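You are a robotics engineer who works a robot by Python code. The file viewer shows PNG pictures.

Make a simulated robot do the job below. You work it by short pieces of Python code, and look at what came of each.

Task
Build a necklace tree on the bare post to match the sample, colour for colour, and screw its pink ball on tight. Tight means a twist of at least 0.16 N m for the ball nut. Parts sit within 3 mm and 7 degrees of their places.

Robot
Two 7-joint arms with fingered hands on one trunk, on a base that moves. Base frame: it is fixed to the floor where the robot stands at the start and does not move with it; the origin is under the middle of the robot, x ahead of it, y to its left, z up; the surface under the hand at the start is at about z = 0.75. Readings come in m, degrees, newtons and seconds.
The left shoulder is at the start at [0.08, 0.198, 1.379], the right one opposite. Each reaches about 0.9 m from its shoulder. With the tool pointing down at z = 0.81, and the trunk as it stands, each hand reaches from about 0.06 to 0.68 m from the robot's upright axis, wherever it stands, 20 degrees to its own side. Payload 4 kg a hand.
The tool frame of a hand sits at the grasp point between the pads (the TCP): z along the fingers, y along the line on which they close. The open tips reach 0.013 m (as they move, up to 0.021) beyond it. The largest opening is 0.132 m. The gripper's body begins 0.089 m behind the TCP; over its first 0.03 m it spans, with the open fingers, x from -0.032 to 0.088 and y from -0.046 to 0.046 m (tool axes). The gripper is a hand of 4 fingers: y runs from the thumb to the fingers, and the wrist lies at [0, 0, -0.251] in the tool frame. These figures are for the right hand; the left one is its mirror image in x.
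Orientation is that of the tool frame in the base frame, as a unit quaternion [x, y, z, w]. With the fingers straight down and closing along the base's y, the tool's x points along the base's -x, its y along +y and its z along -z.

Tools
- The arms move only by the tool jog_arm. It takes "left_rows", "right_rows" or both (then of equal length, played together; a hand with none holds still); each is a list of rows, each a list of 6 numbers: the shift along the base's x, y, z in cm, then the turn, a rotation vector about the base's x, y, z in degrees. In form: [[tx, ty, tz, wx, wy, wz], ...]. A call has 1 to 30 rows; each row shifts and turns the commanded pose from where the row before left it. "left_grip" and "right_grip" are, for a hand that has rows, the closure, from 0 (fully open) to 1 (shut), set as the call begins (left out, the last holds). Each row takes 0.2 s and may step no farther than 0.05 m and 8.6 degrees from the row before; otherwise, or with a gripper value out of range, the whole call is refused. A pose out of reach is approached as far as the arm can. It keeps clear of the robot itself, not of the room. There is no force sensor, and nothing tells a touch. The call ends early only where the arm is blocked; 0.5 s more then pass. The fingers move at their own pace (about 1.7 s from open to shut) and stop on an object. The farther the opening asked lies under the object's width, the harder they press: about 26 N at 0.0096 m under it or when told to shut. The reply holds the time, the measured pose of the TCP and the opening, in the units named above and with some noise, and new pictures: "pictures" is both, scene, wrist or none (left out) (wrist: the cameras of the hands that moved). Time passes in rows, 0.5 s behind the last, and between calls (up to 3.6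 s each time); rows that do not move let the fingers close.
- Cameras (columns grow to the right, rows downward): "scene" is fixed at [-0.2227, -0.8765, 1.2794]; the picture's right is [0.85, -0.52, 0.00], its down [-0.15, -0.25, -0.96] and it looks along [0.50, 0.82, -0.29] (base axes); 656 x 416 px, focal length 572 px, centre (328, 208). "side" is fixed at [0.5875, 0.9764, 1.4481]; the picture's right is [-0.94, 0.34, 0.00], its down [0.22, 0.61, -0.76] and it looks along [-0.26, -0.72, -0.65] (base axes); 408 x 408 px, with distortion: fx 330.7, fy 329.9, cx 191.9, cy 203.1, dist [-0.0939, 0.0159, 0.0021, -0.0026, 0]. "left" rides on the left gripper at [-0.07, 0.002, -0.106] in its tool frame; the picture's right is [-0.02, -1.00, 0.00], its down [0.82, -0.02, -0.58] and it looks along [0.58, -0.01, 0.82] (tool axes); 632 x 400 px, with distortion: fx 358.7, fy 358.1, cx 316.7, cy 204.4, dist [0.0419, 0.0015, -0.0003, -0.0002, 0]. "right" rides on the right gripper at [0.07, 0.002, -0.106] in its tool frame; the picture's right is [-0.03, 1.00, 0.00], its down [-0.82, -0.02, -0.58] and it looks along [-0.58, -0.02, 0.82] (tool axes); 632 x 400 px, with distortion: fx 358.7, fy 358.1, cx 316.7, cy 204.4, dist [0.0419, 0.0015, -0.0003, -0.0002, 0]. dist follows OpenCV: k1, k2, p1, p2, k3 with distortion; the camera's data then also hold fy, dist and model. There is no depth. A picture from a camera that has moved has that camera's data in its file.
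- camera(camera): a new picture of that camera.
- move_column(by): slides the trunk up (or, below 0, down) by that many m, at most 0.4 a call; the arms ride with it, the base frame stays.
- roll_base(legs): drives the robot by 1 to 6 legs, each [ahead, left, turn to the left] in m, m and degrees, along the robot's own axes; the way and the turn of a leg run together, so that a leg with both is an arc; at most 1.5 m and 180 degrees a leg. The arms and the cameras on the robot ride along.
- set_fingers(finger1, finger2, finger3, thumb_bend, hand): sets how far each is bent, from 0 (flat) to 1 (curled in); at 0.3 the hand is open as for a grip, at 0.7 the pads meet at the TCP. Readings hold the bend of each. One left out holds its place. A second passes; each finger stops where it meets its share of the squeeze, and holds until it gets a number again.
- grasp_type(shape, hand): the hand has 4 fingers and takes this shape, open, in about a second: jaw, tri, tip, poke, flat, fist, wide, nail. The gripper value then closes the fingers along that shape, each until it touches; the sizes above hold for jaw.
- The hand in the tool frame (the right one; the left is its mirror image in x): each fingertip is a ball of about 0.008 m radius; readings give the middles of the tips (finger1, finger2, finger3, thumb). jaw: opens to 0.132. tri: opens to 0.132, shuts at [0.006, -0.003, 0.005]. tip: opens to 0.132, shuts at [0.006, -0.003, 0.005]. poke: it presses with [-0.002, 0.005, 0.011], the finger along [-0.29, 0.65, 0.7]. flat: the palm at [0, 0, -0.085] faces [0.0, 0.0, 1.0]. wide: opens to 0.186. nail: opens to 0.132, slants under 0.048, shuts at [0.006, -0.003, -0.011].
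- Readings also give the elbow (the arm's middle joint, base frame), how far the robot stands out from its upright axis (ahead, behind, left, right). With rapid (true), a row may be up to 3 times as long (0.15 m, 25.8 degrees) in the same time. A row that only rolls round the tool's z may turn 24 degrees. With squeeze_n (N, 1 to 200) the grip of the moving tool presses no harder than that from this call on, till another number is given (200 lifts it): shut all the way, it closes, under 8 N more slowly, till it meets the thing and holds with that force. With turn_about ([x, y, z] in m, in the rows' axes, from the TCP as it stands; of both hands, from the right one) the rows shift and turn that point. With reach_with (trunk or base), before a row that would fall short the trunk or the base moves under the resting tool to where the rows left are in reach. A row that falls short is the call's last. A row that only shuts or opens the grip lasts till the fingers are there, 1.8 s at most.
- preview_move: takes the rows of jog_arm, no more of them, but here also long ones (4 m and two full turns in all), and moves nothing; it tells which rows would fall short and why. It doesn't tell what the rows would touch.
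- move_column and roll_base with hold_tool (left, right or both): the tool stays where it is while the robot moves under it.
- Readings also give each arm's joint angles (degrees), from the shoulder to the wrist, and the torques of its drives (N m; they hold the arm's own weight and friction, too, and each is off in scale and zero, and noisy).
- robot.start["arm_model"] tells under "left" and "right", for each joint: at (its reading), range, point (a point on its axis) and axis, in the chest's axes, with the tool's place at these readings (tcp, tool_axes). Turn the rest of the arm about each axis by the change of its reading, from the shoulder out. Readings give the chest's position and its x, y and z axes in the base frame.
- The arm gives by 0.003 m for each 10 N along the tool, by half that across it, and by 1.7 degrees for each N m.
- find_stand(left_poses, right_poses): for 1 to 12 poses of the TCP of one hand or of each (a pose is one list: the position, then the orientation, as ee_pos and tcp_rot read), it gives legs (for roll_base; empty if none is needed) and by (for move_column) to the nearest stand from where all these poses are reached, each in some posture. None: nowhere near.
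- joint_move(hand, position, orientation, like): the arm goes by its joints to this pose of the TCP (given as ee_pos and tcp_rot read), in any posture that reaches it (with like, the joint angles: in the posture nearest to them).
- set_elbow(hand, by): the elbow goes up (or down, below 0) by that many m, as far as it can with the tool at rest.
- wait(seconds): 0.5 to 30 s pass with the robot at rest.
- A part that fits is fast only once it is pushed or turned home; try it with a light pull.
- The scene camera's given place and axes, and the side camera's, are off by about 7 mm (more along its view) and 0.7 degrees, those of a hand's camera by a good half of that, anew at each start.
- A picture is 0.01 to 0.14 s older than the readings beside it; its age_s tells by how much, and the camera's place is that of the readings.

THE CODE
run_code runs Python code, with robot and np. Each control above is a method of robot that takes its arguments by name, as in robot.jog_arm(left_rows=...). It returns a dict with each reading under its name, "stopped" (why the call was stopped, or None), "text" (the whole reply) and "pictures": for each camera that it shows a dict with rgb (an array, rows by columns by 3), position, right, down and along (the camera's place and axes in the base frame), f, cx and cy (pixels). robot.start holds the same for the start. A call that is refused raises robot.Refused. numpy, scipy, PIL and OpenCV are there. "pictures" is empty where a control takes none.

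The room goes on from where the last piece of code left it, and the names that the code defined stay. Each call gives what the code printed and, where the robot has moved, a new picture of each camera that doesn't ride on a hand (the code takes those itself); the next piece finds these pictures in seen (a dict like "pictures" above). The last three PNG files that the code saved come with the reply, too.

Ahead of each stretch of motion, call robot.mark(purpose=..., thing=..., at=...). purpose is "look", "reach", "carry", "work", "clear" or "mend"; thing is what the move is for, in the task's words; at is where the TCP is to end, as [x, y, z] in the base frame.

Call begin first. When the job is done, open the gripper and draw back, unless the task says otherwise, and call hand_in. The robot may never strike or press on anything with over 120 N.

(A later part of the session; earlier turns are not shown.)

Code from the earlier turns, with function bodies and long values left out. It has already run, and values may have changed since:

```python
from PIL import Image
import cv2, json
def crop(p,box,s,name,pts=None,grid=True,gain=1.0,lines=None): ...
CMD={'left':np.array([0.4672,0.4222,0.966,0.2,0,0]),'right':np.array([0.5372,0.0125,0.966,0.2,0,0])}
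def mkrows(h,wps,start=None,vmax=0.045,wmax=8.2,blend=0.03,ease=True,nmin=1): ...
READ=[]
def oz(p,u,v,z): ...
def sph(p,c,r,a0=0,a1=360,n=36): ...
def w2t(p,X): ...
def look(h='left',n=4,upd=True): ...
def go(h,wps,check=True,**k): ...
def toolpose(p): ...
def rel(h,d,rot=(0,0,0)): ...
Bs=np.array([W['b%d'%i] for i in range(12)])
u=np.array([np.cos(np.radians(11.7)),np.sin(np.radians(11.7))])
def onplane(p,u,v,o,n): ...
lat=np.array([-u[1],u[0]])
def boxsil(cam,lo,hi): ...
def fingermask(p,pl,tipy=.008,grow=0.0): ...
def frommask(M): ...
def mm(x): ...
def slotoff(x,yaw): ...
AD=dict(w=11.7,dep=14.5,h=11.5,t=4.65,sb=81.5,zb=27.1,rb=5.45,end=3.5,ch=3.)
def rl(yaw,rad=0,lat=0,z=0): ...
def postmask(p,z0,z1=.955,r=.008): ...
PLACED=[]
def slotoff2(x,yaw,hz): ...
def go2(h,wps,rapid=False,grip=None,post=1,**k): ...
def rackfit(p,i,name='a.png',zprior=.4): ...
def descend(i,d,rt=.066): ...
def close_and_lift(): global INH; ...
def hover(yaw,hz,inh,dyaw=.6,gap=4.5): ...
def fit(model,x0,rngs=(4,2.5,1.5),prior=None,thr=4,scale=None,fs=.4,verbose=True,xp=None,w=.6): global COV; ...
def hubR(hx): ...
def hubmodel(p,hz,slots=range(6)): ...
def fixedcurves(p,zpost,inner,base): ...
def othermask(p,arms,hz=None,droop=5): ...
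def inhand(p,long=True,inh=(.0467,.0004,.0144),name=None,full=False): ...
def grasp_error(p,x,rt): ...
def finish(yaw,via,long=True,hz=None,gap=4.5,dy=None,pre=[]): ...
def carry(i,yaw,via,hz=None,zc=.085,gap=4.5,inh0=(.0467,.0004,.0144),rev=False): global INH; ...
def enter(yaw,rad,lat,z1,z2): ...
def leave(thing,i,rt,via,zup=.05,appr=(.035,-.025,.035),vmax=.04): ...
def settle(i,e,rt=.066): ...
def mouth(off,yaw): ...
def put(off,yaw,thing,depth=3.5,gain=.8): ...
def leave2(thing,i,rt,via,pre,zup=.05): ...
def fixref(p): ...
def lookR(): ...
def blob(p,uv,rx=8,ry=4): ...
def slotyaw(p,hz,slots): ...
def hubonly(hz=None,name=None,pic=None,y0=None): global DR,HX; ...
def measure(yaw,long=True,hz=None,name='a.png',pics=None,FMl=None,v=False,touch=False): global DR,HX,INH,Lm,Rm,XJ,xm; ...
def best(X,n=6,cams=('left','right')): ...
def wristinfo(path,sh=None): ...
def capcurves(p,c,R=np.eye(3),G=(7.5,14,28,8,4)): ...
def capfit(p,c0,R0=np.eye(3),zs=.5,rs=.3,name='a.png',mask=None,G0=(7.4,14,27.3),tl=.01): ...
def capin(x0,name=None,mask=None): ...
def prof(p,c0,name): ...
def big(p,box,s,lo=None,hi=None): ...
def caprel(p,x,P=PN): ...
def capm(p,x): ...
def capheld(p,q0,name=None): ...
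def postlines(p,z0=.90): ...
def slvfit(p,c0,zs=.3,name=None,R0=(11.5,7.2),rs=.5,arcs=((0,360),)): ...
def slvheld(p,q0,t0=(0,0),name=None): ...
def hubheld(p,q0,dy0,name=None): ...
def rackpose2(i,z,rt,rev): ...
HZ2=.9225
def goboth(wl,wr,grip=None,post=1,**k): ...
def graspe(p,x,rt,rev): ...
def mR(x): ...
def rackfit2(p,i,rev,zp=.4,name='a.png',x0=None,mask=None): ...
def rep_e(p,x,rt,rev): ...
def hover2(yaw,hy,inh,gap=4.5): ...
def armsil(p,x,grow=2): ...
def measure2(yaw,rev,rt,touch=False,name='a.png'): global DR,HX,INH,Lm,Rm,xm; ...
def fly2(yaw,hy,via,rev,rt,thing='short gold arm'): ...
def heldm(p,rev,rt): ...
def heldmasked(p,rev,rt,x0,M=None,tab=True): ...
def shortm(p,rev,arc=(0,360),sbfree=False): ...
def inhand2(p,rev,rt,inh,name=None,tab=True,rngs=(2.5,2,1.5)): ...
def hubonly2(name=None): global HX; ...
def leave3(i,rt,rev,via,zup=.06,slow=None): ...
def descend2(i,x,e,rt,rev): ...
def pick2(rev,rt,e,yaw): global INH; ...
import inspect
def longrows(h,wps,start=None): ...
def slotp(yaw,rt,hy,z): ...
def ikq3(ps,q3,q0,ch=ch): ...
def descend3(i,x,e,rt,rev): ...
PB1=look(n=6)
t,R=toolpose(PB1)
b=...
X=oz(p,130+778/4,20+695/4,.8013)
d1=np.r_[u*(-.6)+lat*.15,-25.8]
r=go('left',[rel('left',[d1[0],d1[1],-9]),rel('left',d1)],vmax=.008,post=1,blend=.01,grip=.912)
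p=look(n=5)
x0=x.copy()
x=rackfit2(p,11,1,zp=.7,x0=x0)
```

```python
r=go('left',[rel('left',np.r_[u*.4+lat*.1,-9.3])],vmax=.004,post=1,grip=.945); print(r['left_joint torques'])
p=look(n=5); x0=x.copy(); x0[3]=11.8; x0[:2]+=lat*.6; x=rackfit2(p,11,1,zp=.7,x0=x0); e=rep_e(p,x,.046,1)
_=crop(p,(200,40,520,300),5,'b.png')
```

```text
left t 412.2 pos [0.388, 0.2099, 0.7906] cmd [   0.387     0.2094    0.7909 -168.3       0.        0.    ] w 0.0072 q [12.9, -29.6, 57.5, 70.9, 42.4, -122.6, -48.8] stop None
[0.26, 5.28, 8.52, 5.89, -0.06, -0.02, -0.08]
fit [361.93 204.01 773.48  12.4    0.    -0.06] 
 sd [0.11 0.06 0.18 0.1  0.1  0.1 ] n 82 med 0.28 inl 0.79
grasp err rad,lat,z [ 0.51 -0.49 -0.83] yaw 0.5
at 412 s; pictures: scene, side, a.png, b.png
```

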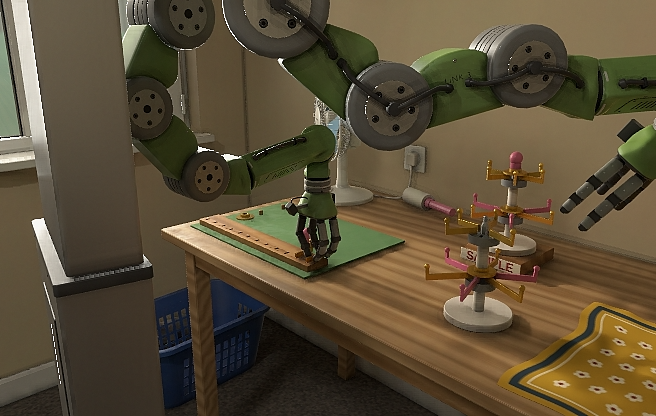

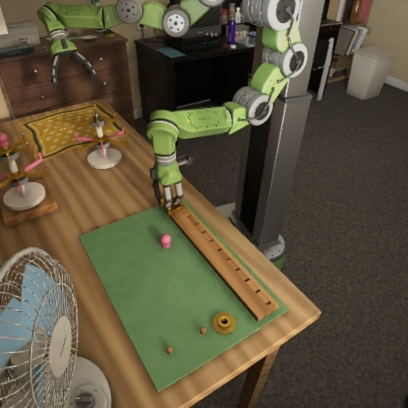

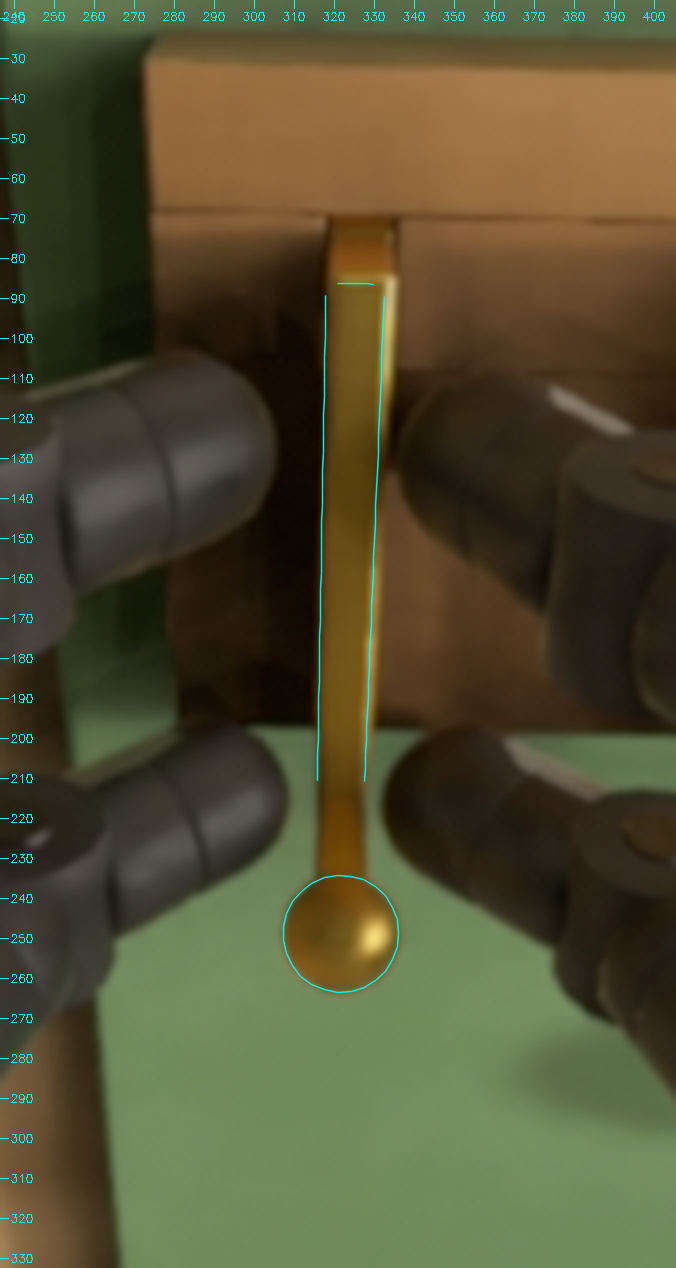

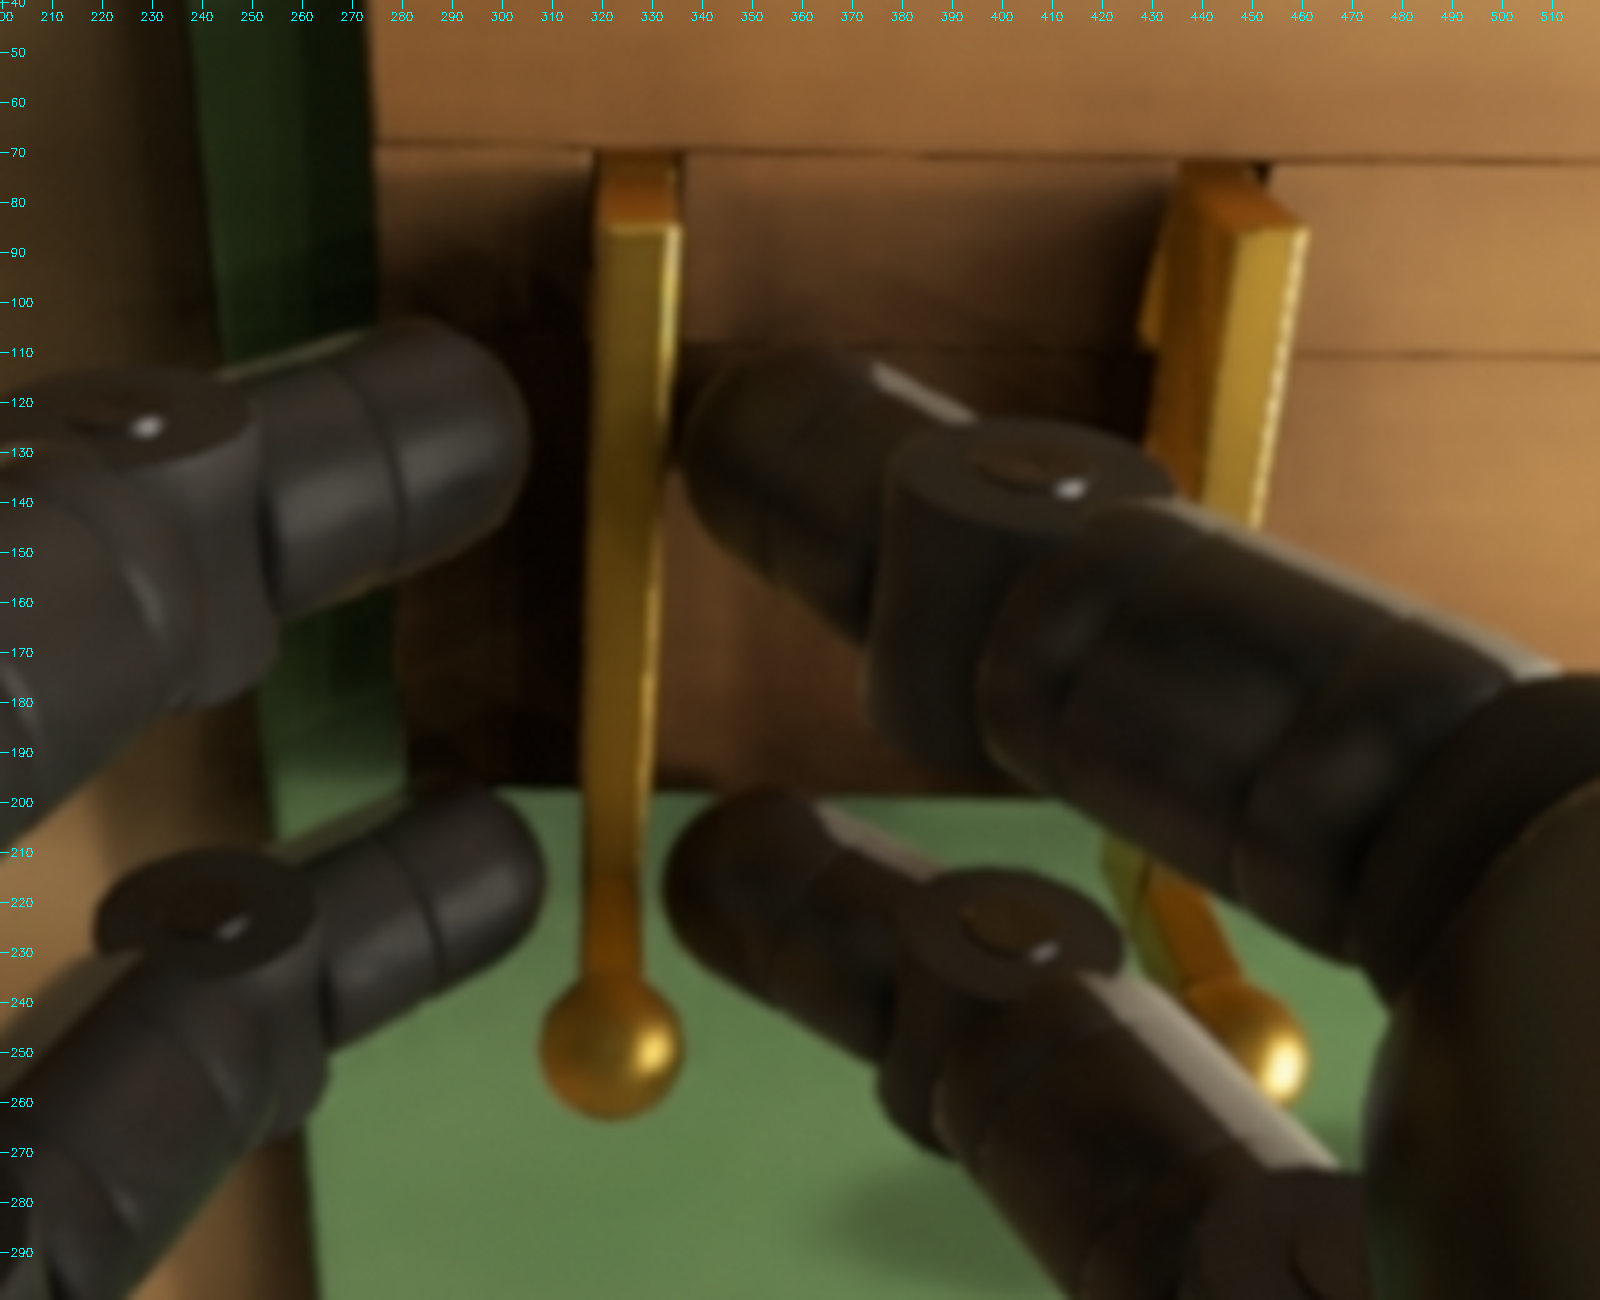

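```python
dy=pick2(1,.046,e,327.5)
```

```text
grip 0.0014 jaw [[-0.0179, 0.0077, 0.0058], [0.0188, 0.0075, 0.0046], [0.0182, -0.0065, 0.0056], [-0.0185, -0.0079, 0.0042]] None
guess [-27.5   1.   15.1]
in hand [-27.5   1.5  14.3] dyaw -0.02 pitch,roll [-0.5 -0. ] sd [0.06 0.04 0.14 0.14]
at 414 s; pictures: scene, side, c.png
```

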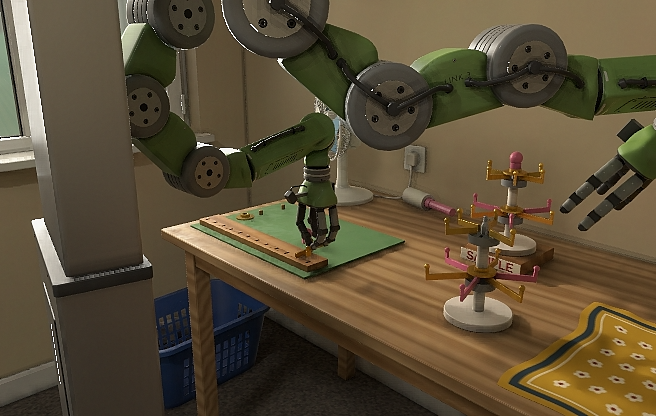

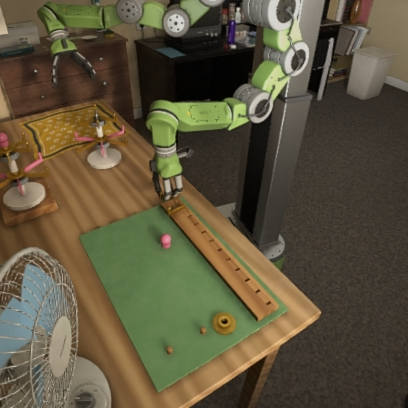

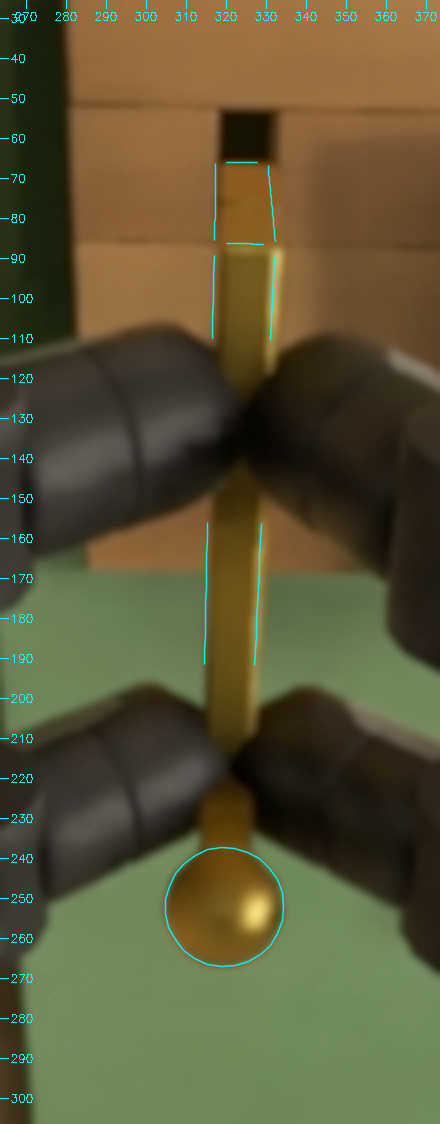

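```python
INH=np.array([-.0272,.001,.0149])
off=fly2(327.4,-212.0,[[.425,.185,.85,-171,0,0],[.50,.06,.96,-186,0,0],[.54,-.08,1.012,-203,0,0]],1,.046)
```

```text
15 [[0.333, 13.133, 0.241, 0.411], [0.393, -0.002, 0.163, 0.426], [0.462, -14.112, 0.084, 0.47], [0.551, -26.979, 0.053, 0.554]]
left t 418.0 pos [0.5755, -0.1821, 0.9716] cmd [   0.5736   -0.1821    0.9724 -212.        0.        0.    ] w 0.0016 q [-31.7, 47.9, 30.9, 22.7, 45.2, -127.0, -45.3] stop None
left t 420.0 pos [0.5754, -0.1809, 0.956] cmd [   0.5736   -0.1821    0.9564 -212.        0.        0.    ] w 0.0016 q [-31.7, 46.3, 30.1, 24.1, 43.9, -125.0, -46.6] stop None
in hand [-27.2   0.8  14.7] dyaw -0.67 pitch,roll [0.1 0.3] sd [0.07 0.05 0.16 0.12]
hub [-0.1  0.2  0.5 26.9 -0.2  0.1] slot yaw 326.9 arm ypr [-32.6   0.3   0.3] dL [ 0.   0.  -0.   1.3 -1.4 -1.1] dR [ 0.   0.   0.   0.1 -0.4 -0.1] inhand [-27.2   0.8  14.7]
OFF rad,lat,z [-0.93  3.21  4.32] +- [0.13 0.13 0.2 ] torques [0.35, 20.08, 11.04, 5.73, 0.04, -0.17, -0.03]
at 420 s; pictures: scene, side, a.png
```

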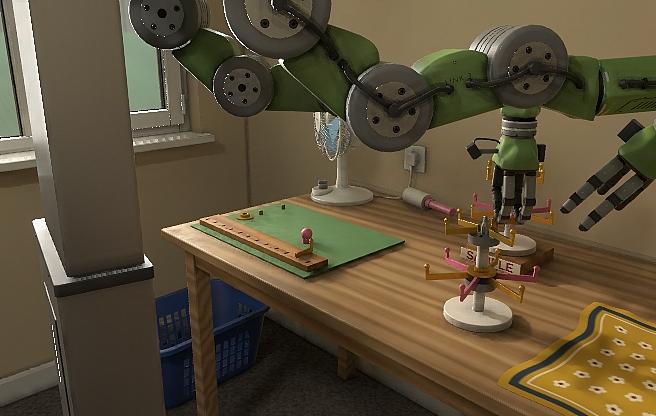

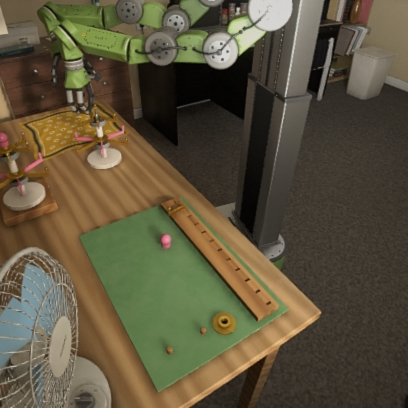

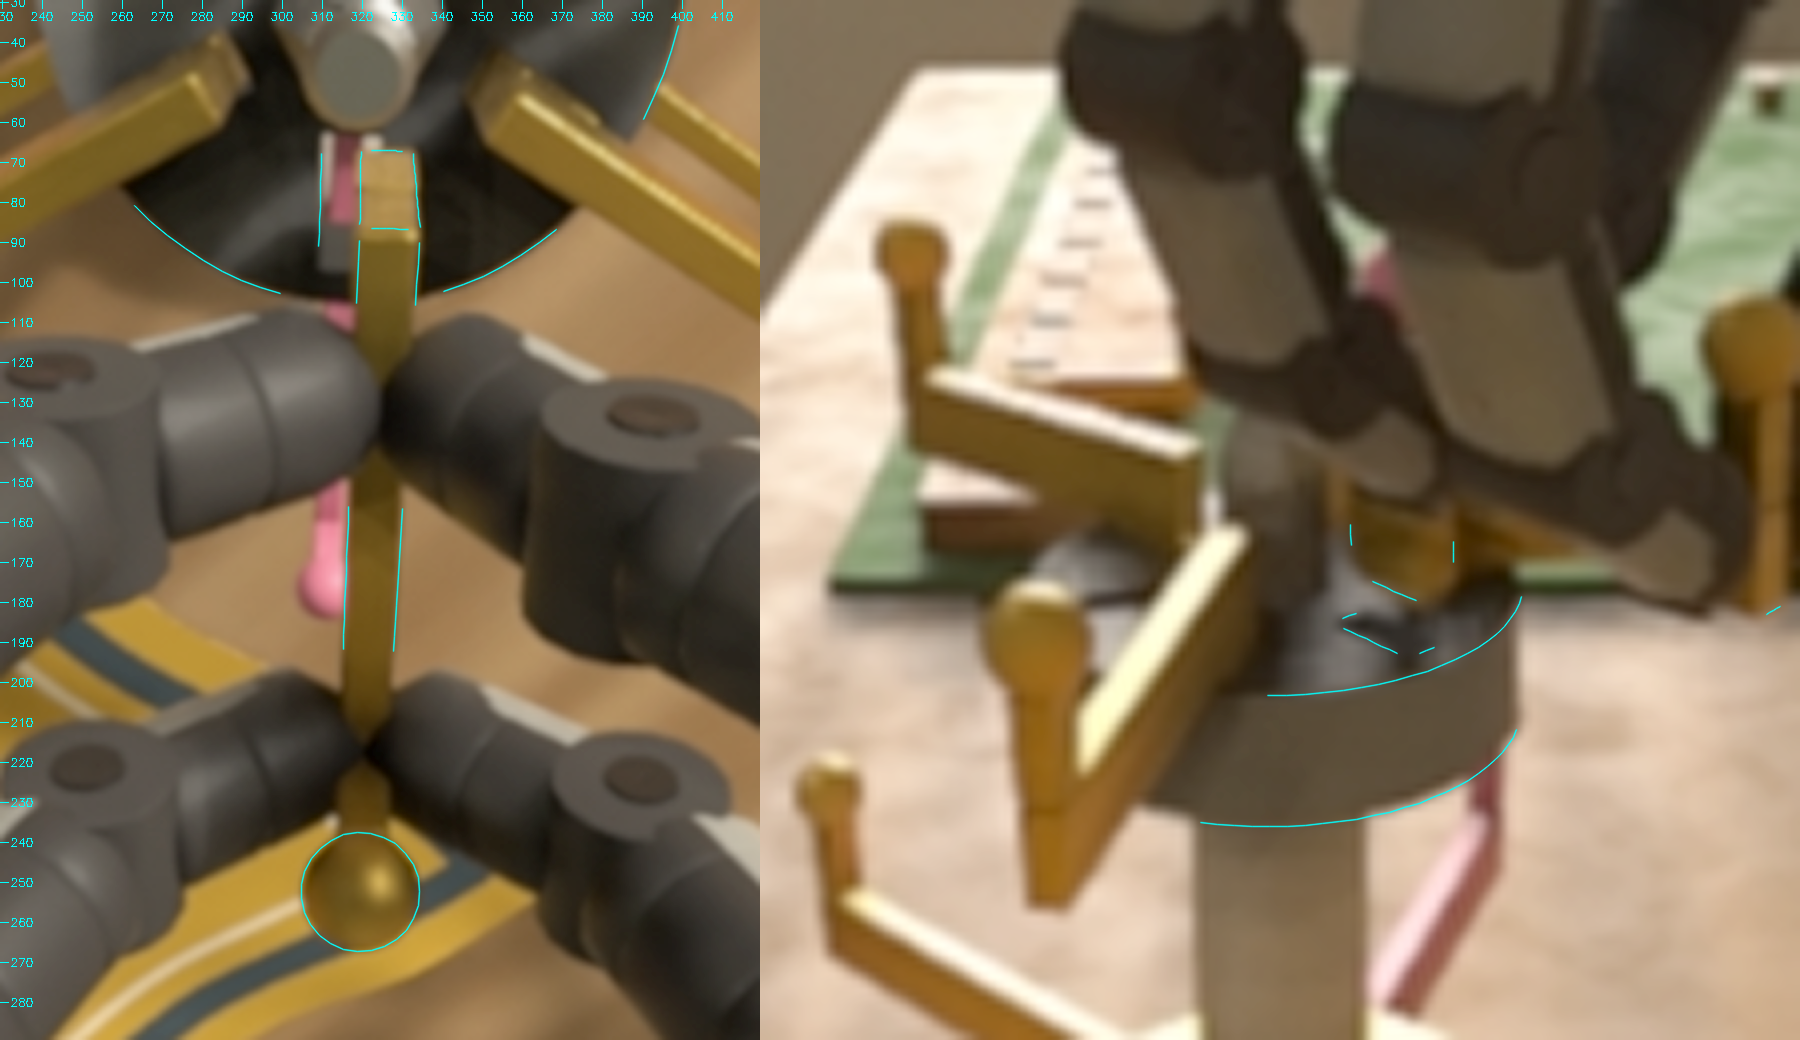

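```python
go('left',[rel('left',rl(327,.8,-2.8,-1.8))],vmax=.002,post=1)
off=measure2(327.,1,.046)
```

```text
left t 420.9 pos [0.574, -0.1848, 0.9546] cmd [   0.5727   -0.1848    0.9546 -212.        0.        0.    ] w 0.0016 q [-32.0, 46.6, 29.7, 23.9, 43.6, -124.6, -46.5] stop None
in hand [-27.2   1.1  14.6] dyaw -0.36 pitch,roll [ 0.2 -0. ] sd [0.07 0.05 0.17 0.15]
hub [-0.1  0.3  0.6 26.9 -0.7  0.1] slot yaw 326.9 arm ypr [-32.3   0.2  -0.1] dL [ 0.   0.   0.   0.5 -0.4 -1.3] dR [ 0.  -0.  -0.  -0.  -0.2 -0.1] inhand [-27.2   1.1  14.6]
OFF rad,lat,z [-0.71 -1.11  3.84] +- [0.16 0.29 0.27] torques [0.05, 20.0, 11.15, 5.54, 0.05, -0.06, -0.04]
at 421 s; pictures: scene, side, a.png
```

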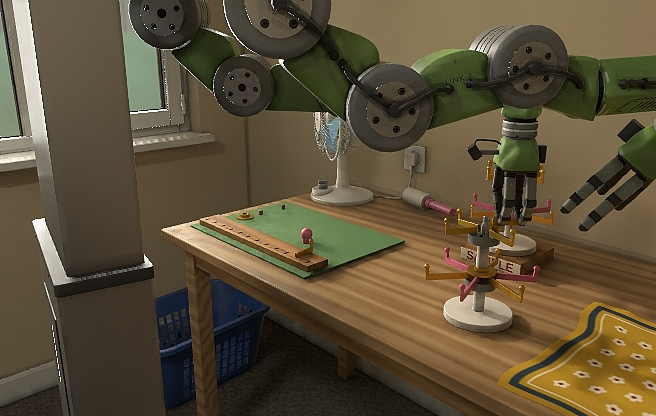

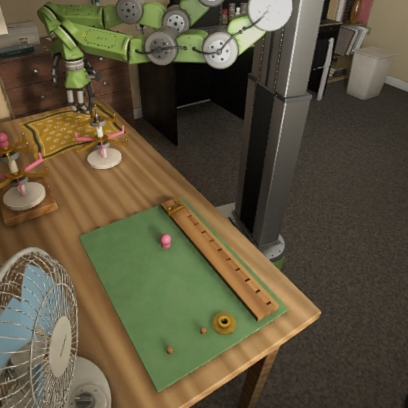

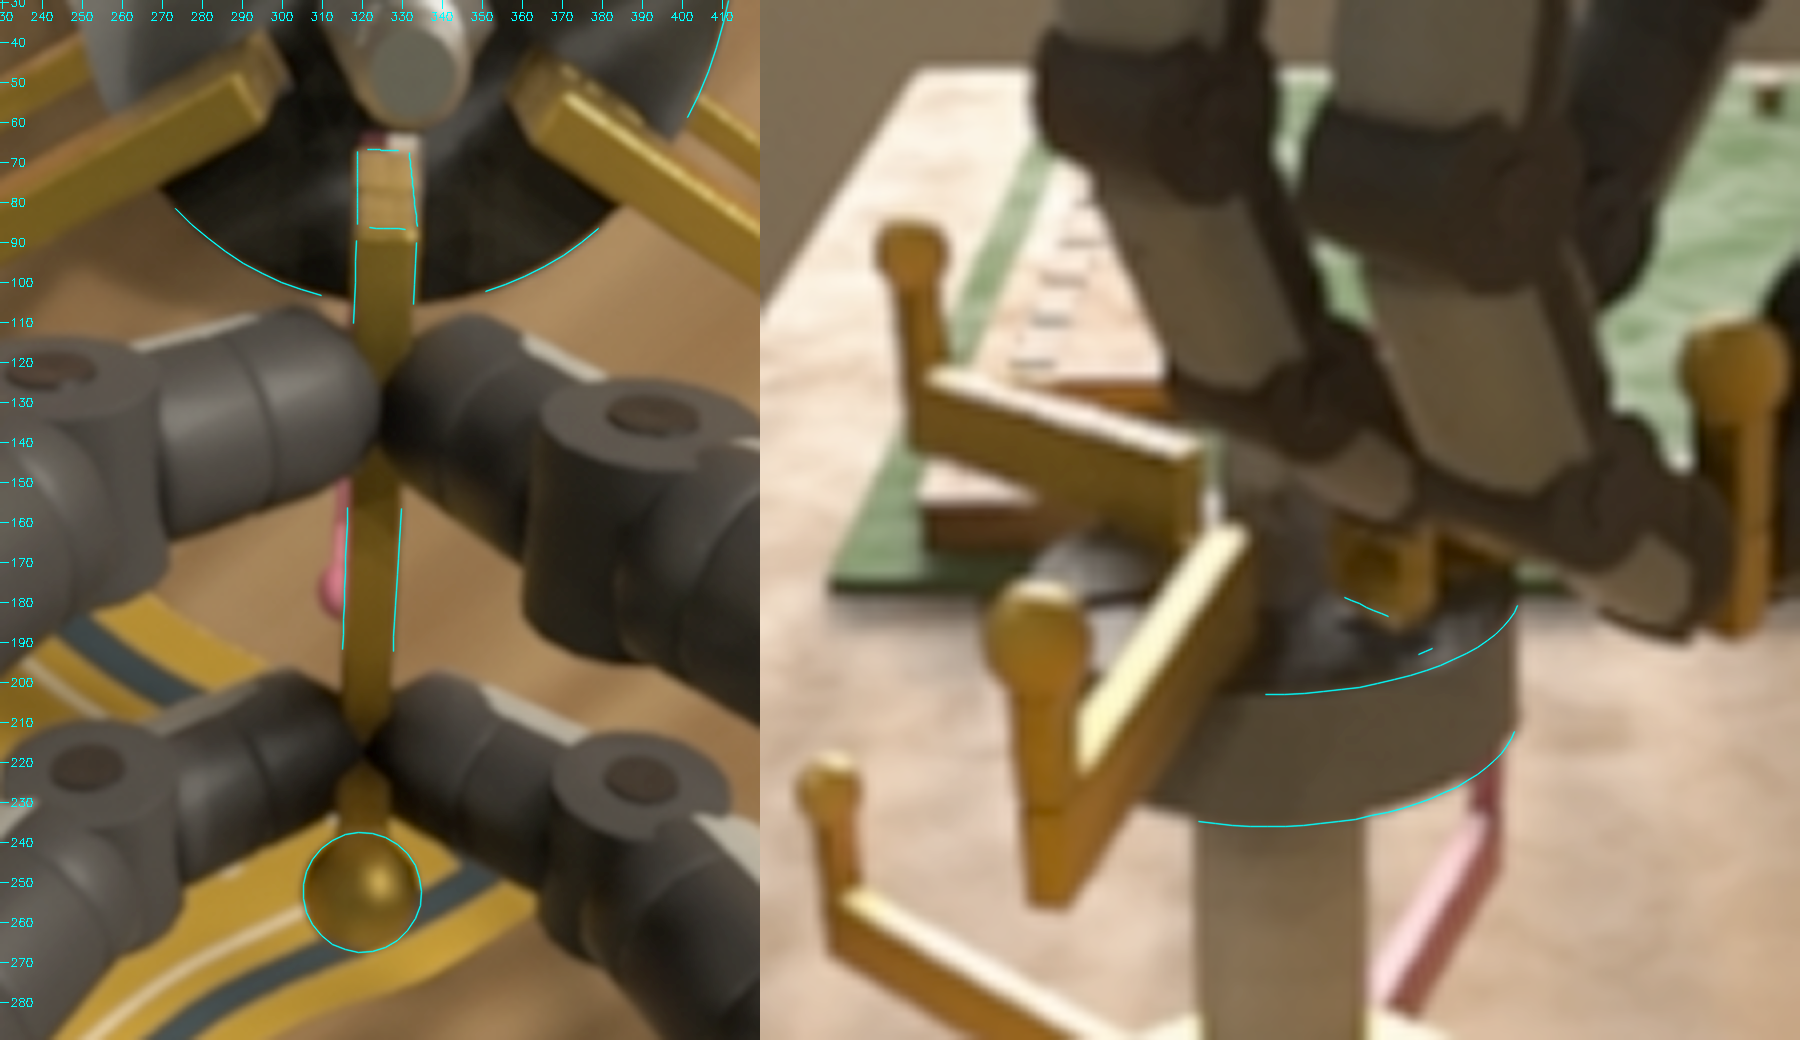

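```python
put(np.array([-.65,-.6,3.4]),327.,'short gold arm',gain=.75)
off=measure2(327.,1,.046,touch=True)
```

```text
at mouth [-0.67 -0.56  0.  ]
left t 422.8 pos [0.5735, -0.1841, 0.9468] cmd [   0.5734   -0.1848    0.9477 -212.        0.        0.    ] w 0.0017 q [-32.0, 46.8, 28.4, 24.1, 42.8, -123.2, -47.4] stop None
in hand [-26.9   0.8  14.9] dyaw -0.65 pitch,roll [-0.2  0.1] sd [0.22 0.14 0.38 0.16]
hub [-0.1  0.3  0.6 26.9 -0.7 -0.4] slot yaw 326.9 arm ypr [-32.7  -0.3  -0. ] dL [ 0.   0.   0.   0.5 -0.5 -2.2] dR [ 0.  -0.  -0.  -0.1 -0.2 -0. ] inhand [-26.2   0.8  15.6]
OFF rad,lat,z [ 0.74 -0.21 -4.7 ] +- [0.46 0.54 0.64] torques [0.01, 20.48, 10.84, 5.41, 0.0, -0.12, -0.03]
at 423 s; pictures: scene, side, a.png
```

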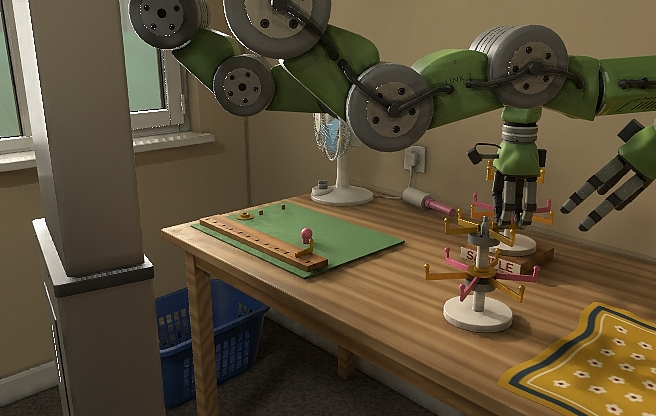

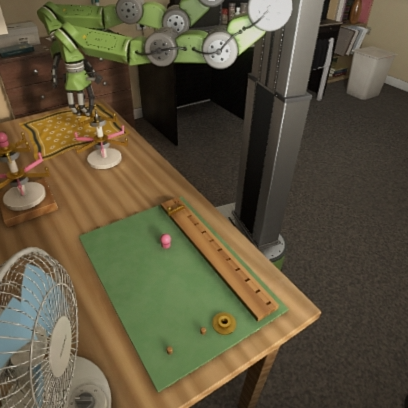

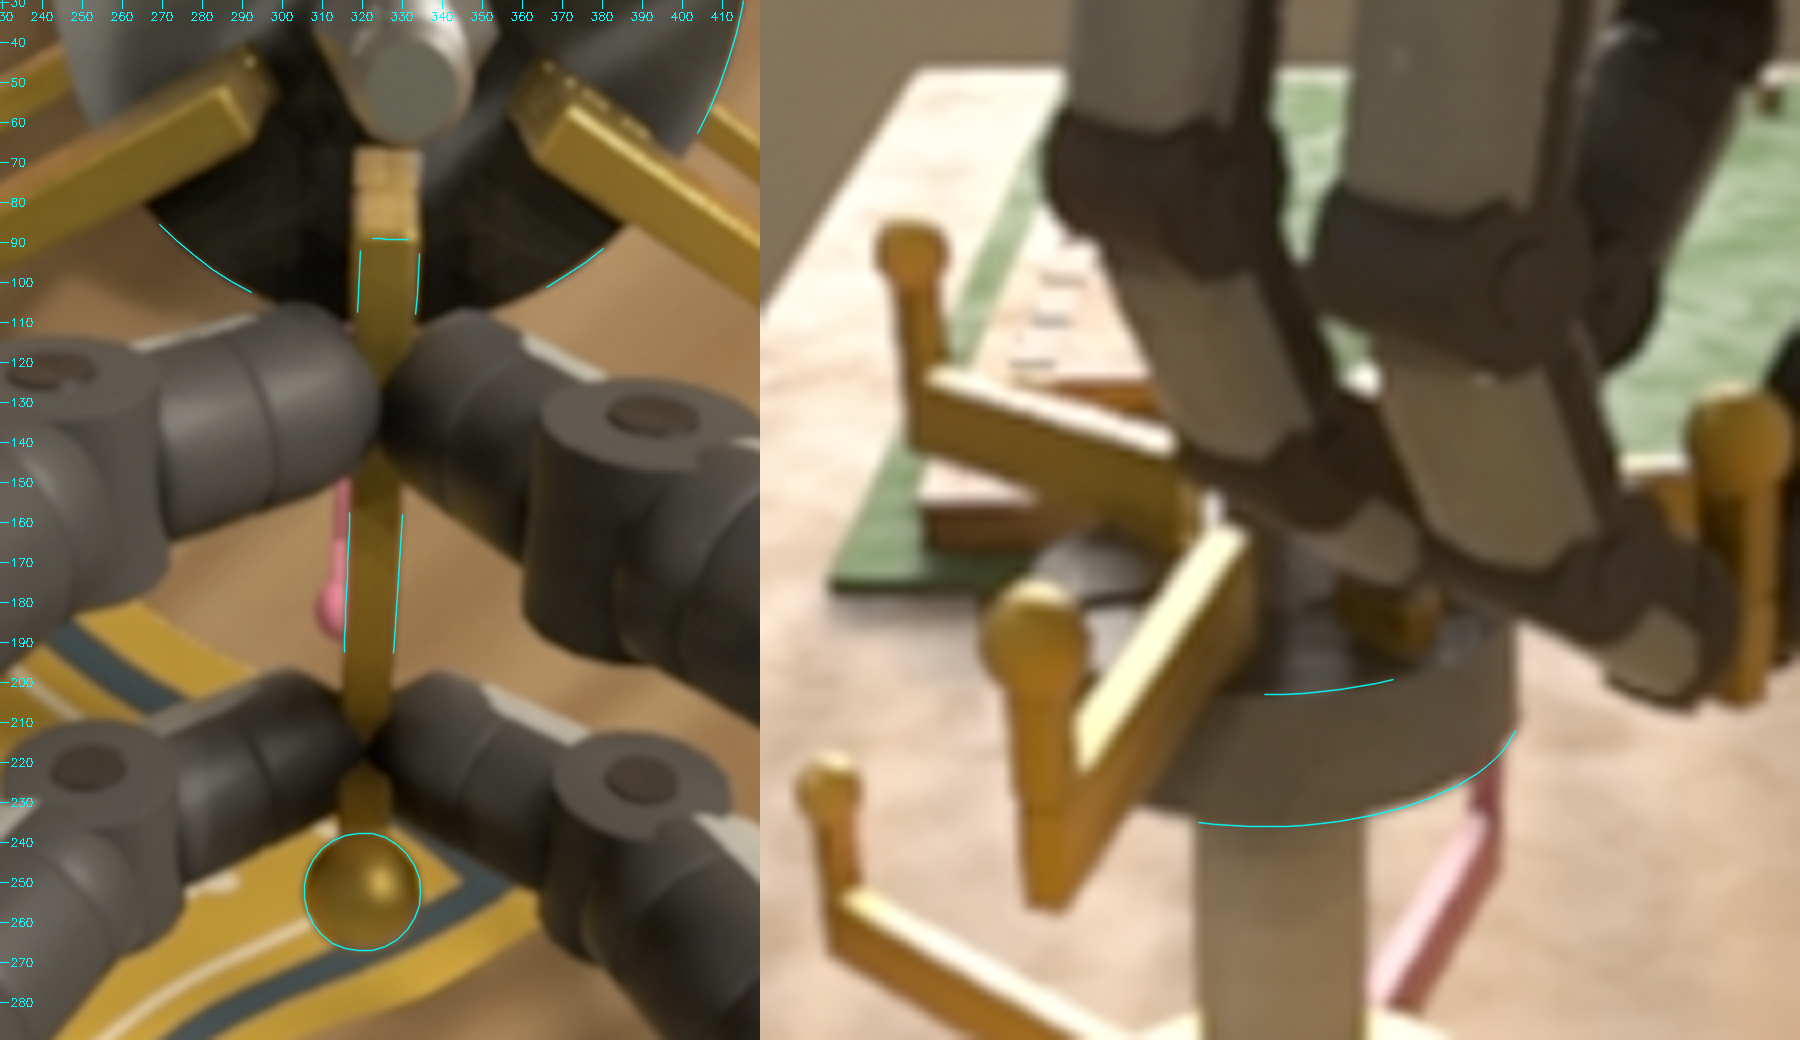

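```python
go('left',[rel('left',rl(327,0,0,-10.4))],vmax=.004,post=1)
off=measure2(327.,1,.046,touch=True)
```

```text
left t 423.8 pos [0.5747, -0.1842, 0.9373] cmd [   0.5734   -0.1848    0.9373 -212.        0.        0.    ] w 0.0017 q [-32.0, 46.9, 27.0, 24.4, 41.8, -121.5, -48.4] stop None
in hand [-26.2   0.8  15.6] dyaw -0.68 pitch,roll [-0.  0.] sd [0.2  0.12 0.37 0.16]
hub [ 0.   0.4  0.7 27.5 -0.1  0.9] slot yaw 327.5 arm ypr [-32.5   0.1  -0. ] dL [ 0.   0.   0.  -0.5 -1.2 -1.6] dR [ 0.  -0.   0.  -0.1 -0.2 -0.1] inhand [-26.1   0.8  15.6]
OFF rad,lat,z [  0.49   0.02 -13.5 ] +- [0.43 0.26 0.42] torques [-0.01, 20.21, 10.8, 5.13, 0.05, -0.06, 0.0]
at 424 s; pictures: scene, side, a.png
```

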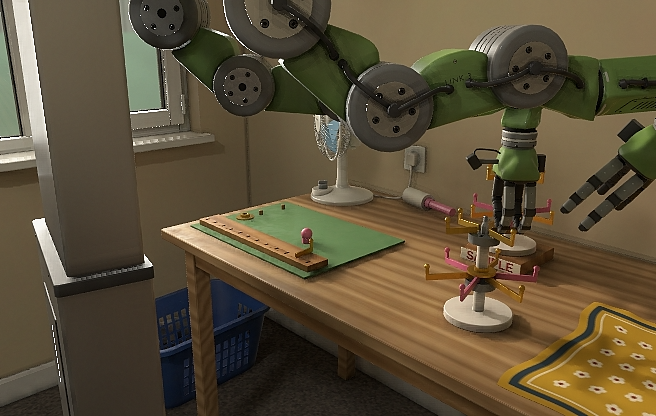

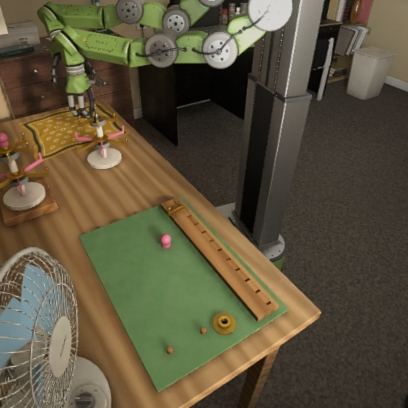

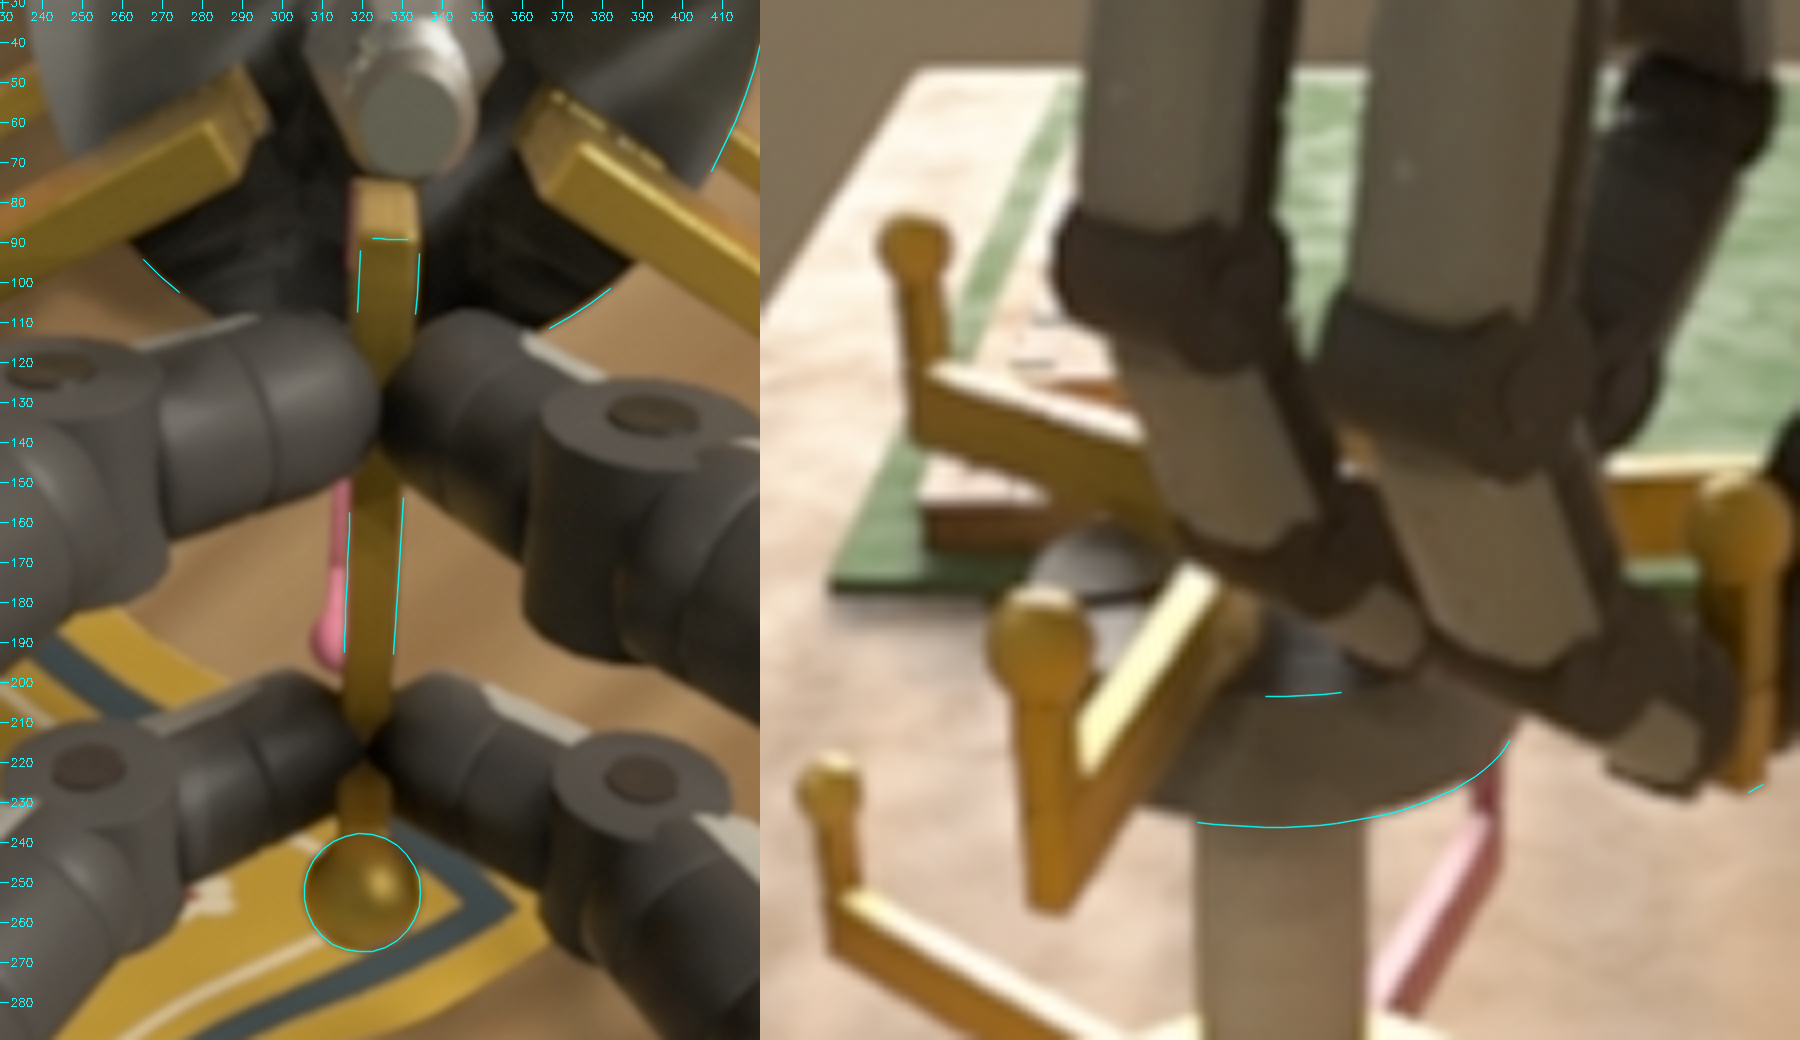

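```python
PLACED.append((327.3,HZ2,False))
src=inspect.getsource(leave3).replace("grip('left',.865)","grip('left',.885)"); exec(src)
via=[[.535,-.06,1.0,-200,0,0],[.495,.11,.89,-183,0,0],[.435,.215,.835,-171,0,0]]
rows,path=mkrows('left',[CMD['left']+[0,0,.06,0,0,0]]+via+[rackpose2(10,.826,.048,1)],vmax=.042,blend=.05); print(len(rows),wristinfo(path)[::2].tolist())
x,e=leave3(10,.048,1,via)
```

```text
15 [[0.6, -31.75, 0.121, 0.612], [0.591, -30.934, 0.064, 0.594], [0.532, -24.968, 0.06, 0.535], [0.486, -17.89, 0.086, 0.493], [0.453, -10.259, 0.13, 0.471], [0.425, -1.688, 0.172, 0.459], [0.393, 7.839, 0.208, 0.444], [0.35, 17.97, 0.23, 0.419]]
grip 0.0161 jaw [[-0.0176, 0.0154, 0.0053], [0.018, 0.016, 0.0055], [0.0184, -0.0151, 0.0055], [-0.0181, -0.0156, 0.005]] None
left t 430.2 pos [0.3793, 0.2505, 0.8263] cmd [   0.3785    0.2498    0.826  -168.3       0.        0.    ] w 0.0169 q [20.3, -32.1, 64.8, 70.4, 46.9, -129.4, -51.9] stop None
fit [351.42 247.27 774.13  12.16  -0.    -0.01] 
 sd [0.26 0.12 0.38 0.16 0.1  0.1 ] n 42 med 0.23 inl 0.71
grasp err rad,lat,z [  3.06   1.94 -37.73] yaw 0.22
hub [-0.   0.1  0.3 27.5 -0.1 -0.6]
at 430 s; pictures: scene, side, a.png, b.png
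```

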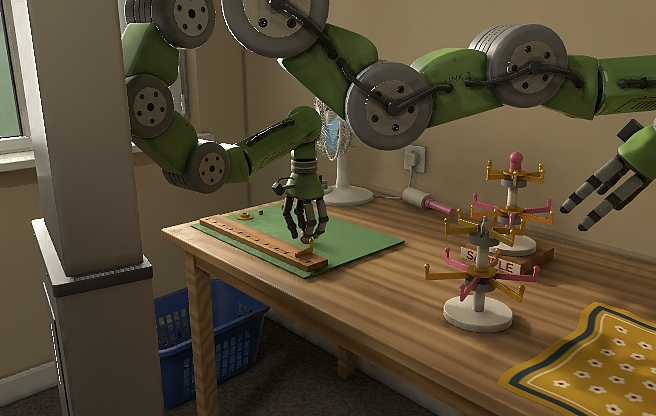

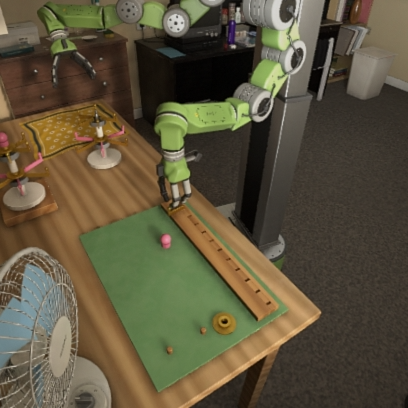

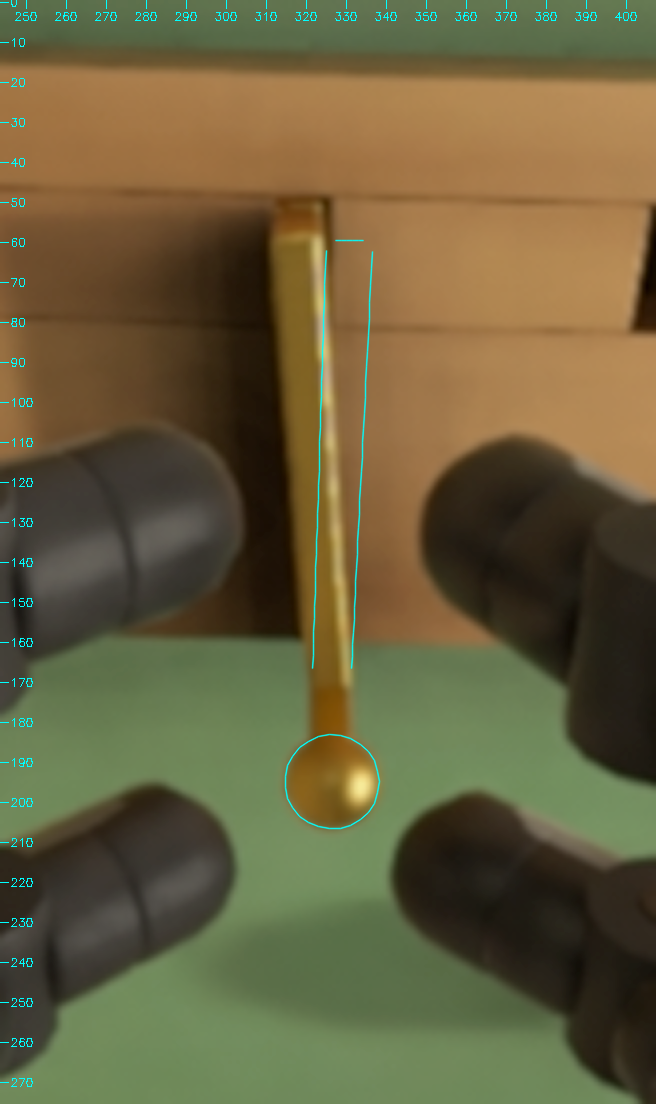

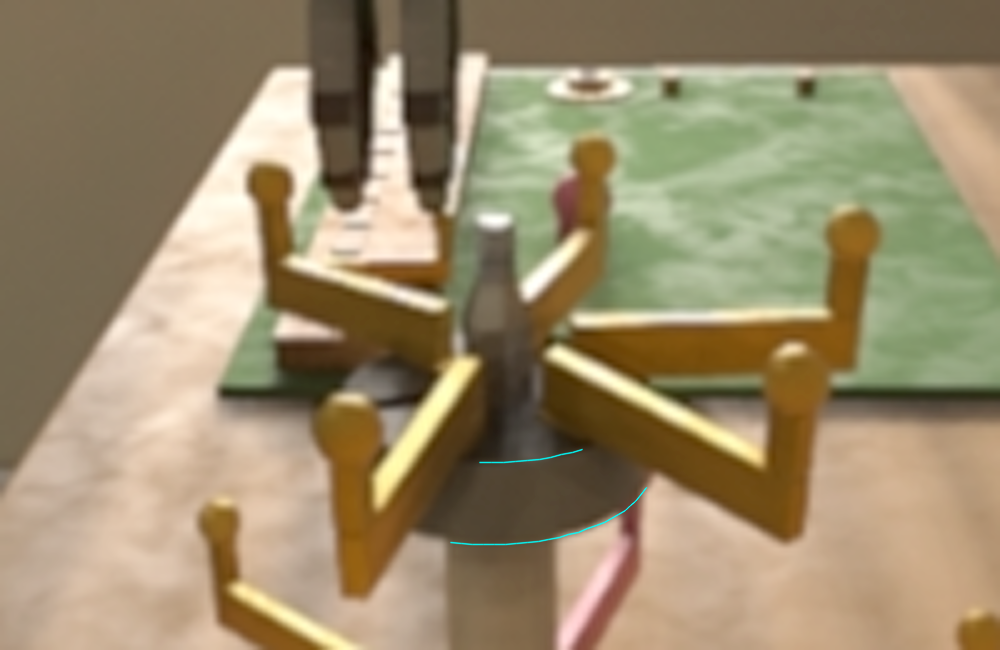

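```python
p=look(n=5); x0=x.copy(); x0[3]=17.3; x0[:2]+=-lat*4.7-u*.7
x=rackfit2(p,10,1,x0=x0); e=rep_e(p,x,.048,1)
```

```text
fit [351.75 242.18 774.45  17.47   0.01  -0.01] 
 sd [0.12 0.07 0.32 0.15 0.1  0.1 ] n 89 med 0.57 inl 0.52
grasp err rad,lat,z [  2.15  -0.42 -37.4 ] yaw 5.54
at 430 s; pictures: a.png
```

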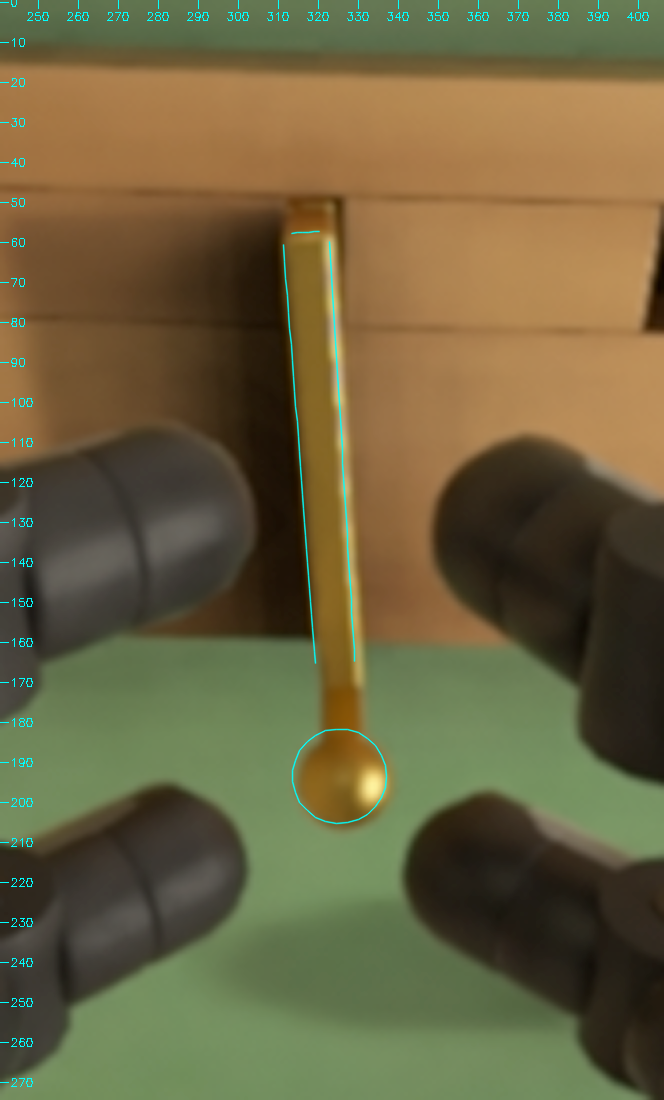

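```python
d1=np.r_[u*1.9+lat*(-.7),-36.0]
w1=rel('left',[d1[0],d1[1],-11]); w1[3]+=4.5; w2=rel('left',d1); w2[3]+=4.5
r=go('left',[w1,w2],vmax=.012,post=1,blend=.01); print(r['left_joint torques'])
p=look(n=5); x0=x.copy(); x0[:2]+=u*1.5+lat*.5; x=rackfit2(p,10,1,zp=.7,x0=x0); e=rep_e(p,x,.048,1)
```

```text
left t 431.7 pos [0.3819, 0.2505, 0.7896] cmd [   0.3805    0.2495    0.79   -163.8       0.        0.    ] w 0.0169 q [19.7, -29.4, 58.9, 68.5, 41.5, -121.2, -52.1] stop None
[0.51, 5.23, 9.11, 5.9, -0.04, -0.01, -0.04]
fit [352.48 243.16 773.86  18.24   0.01  -0.05] 
 sd [0.11 0.07 0.18 0.11 0.1  0.1 ] n 81 med 0.2 inl 0.72
grasp err rad,lat,z [ 0.12  1.36 -0.25] yaw 2.08
at 432 s; pictures: scene, side, a.png
```

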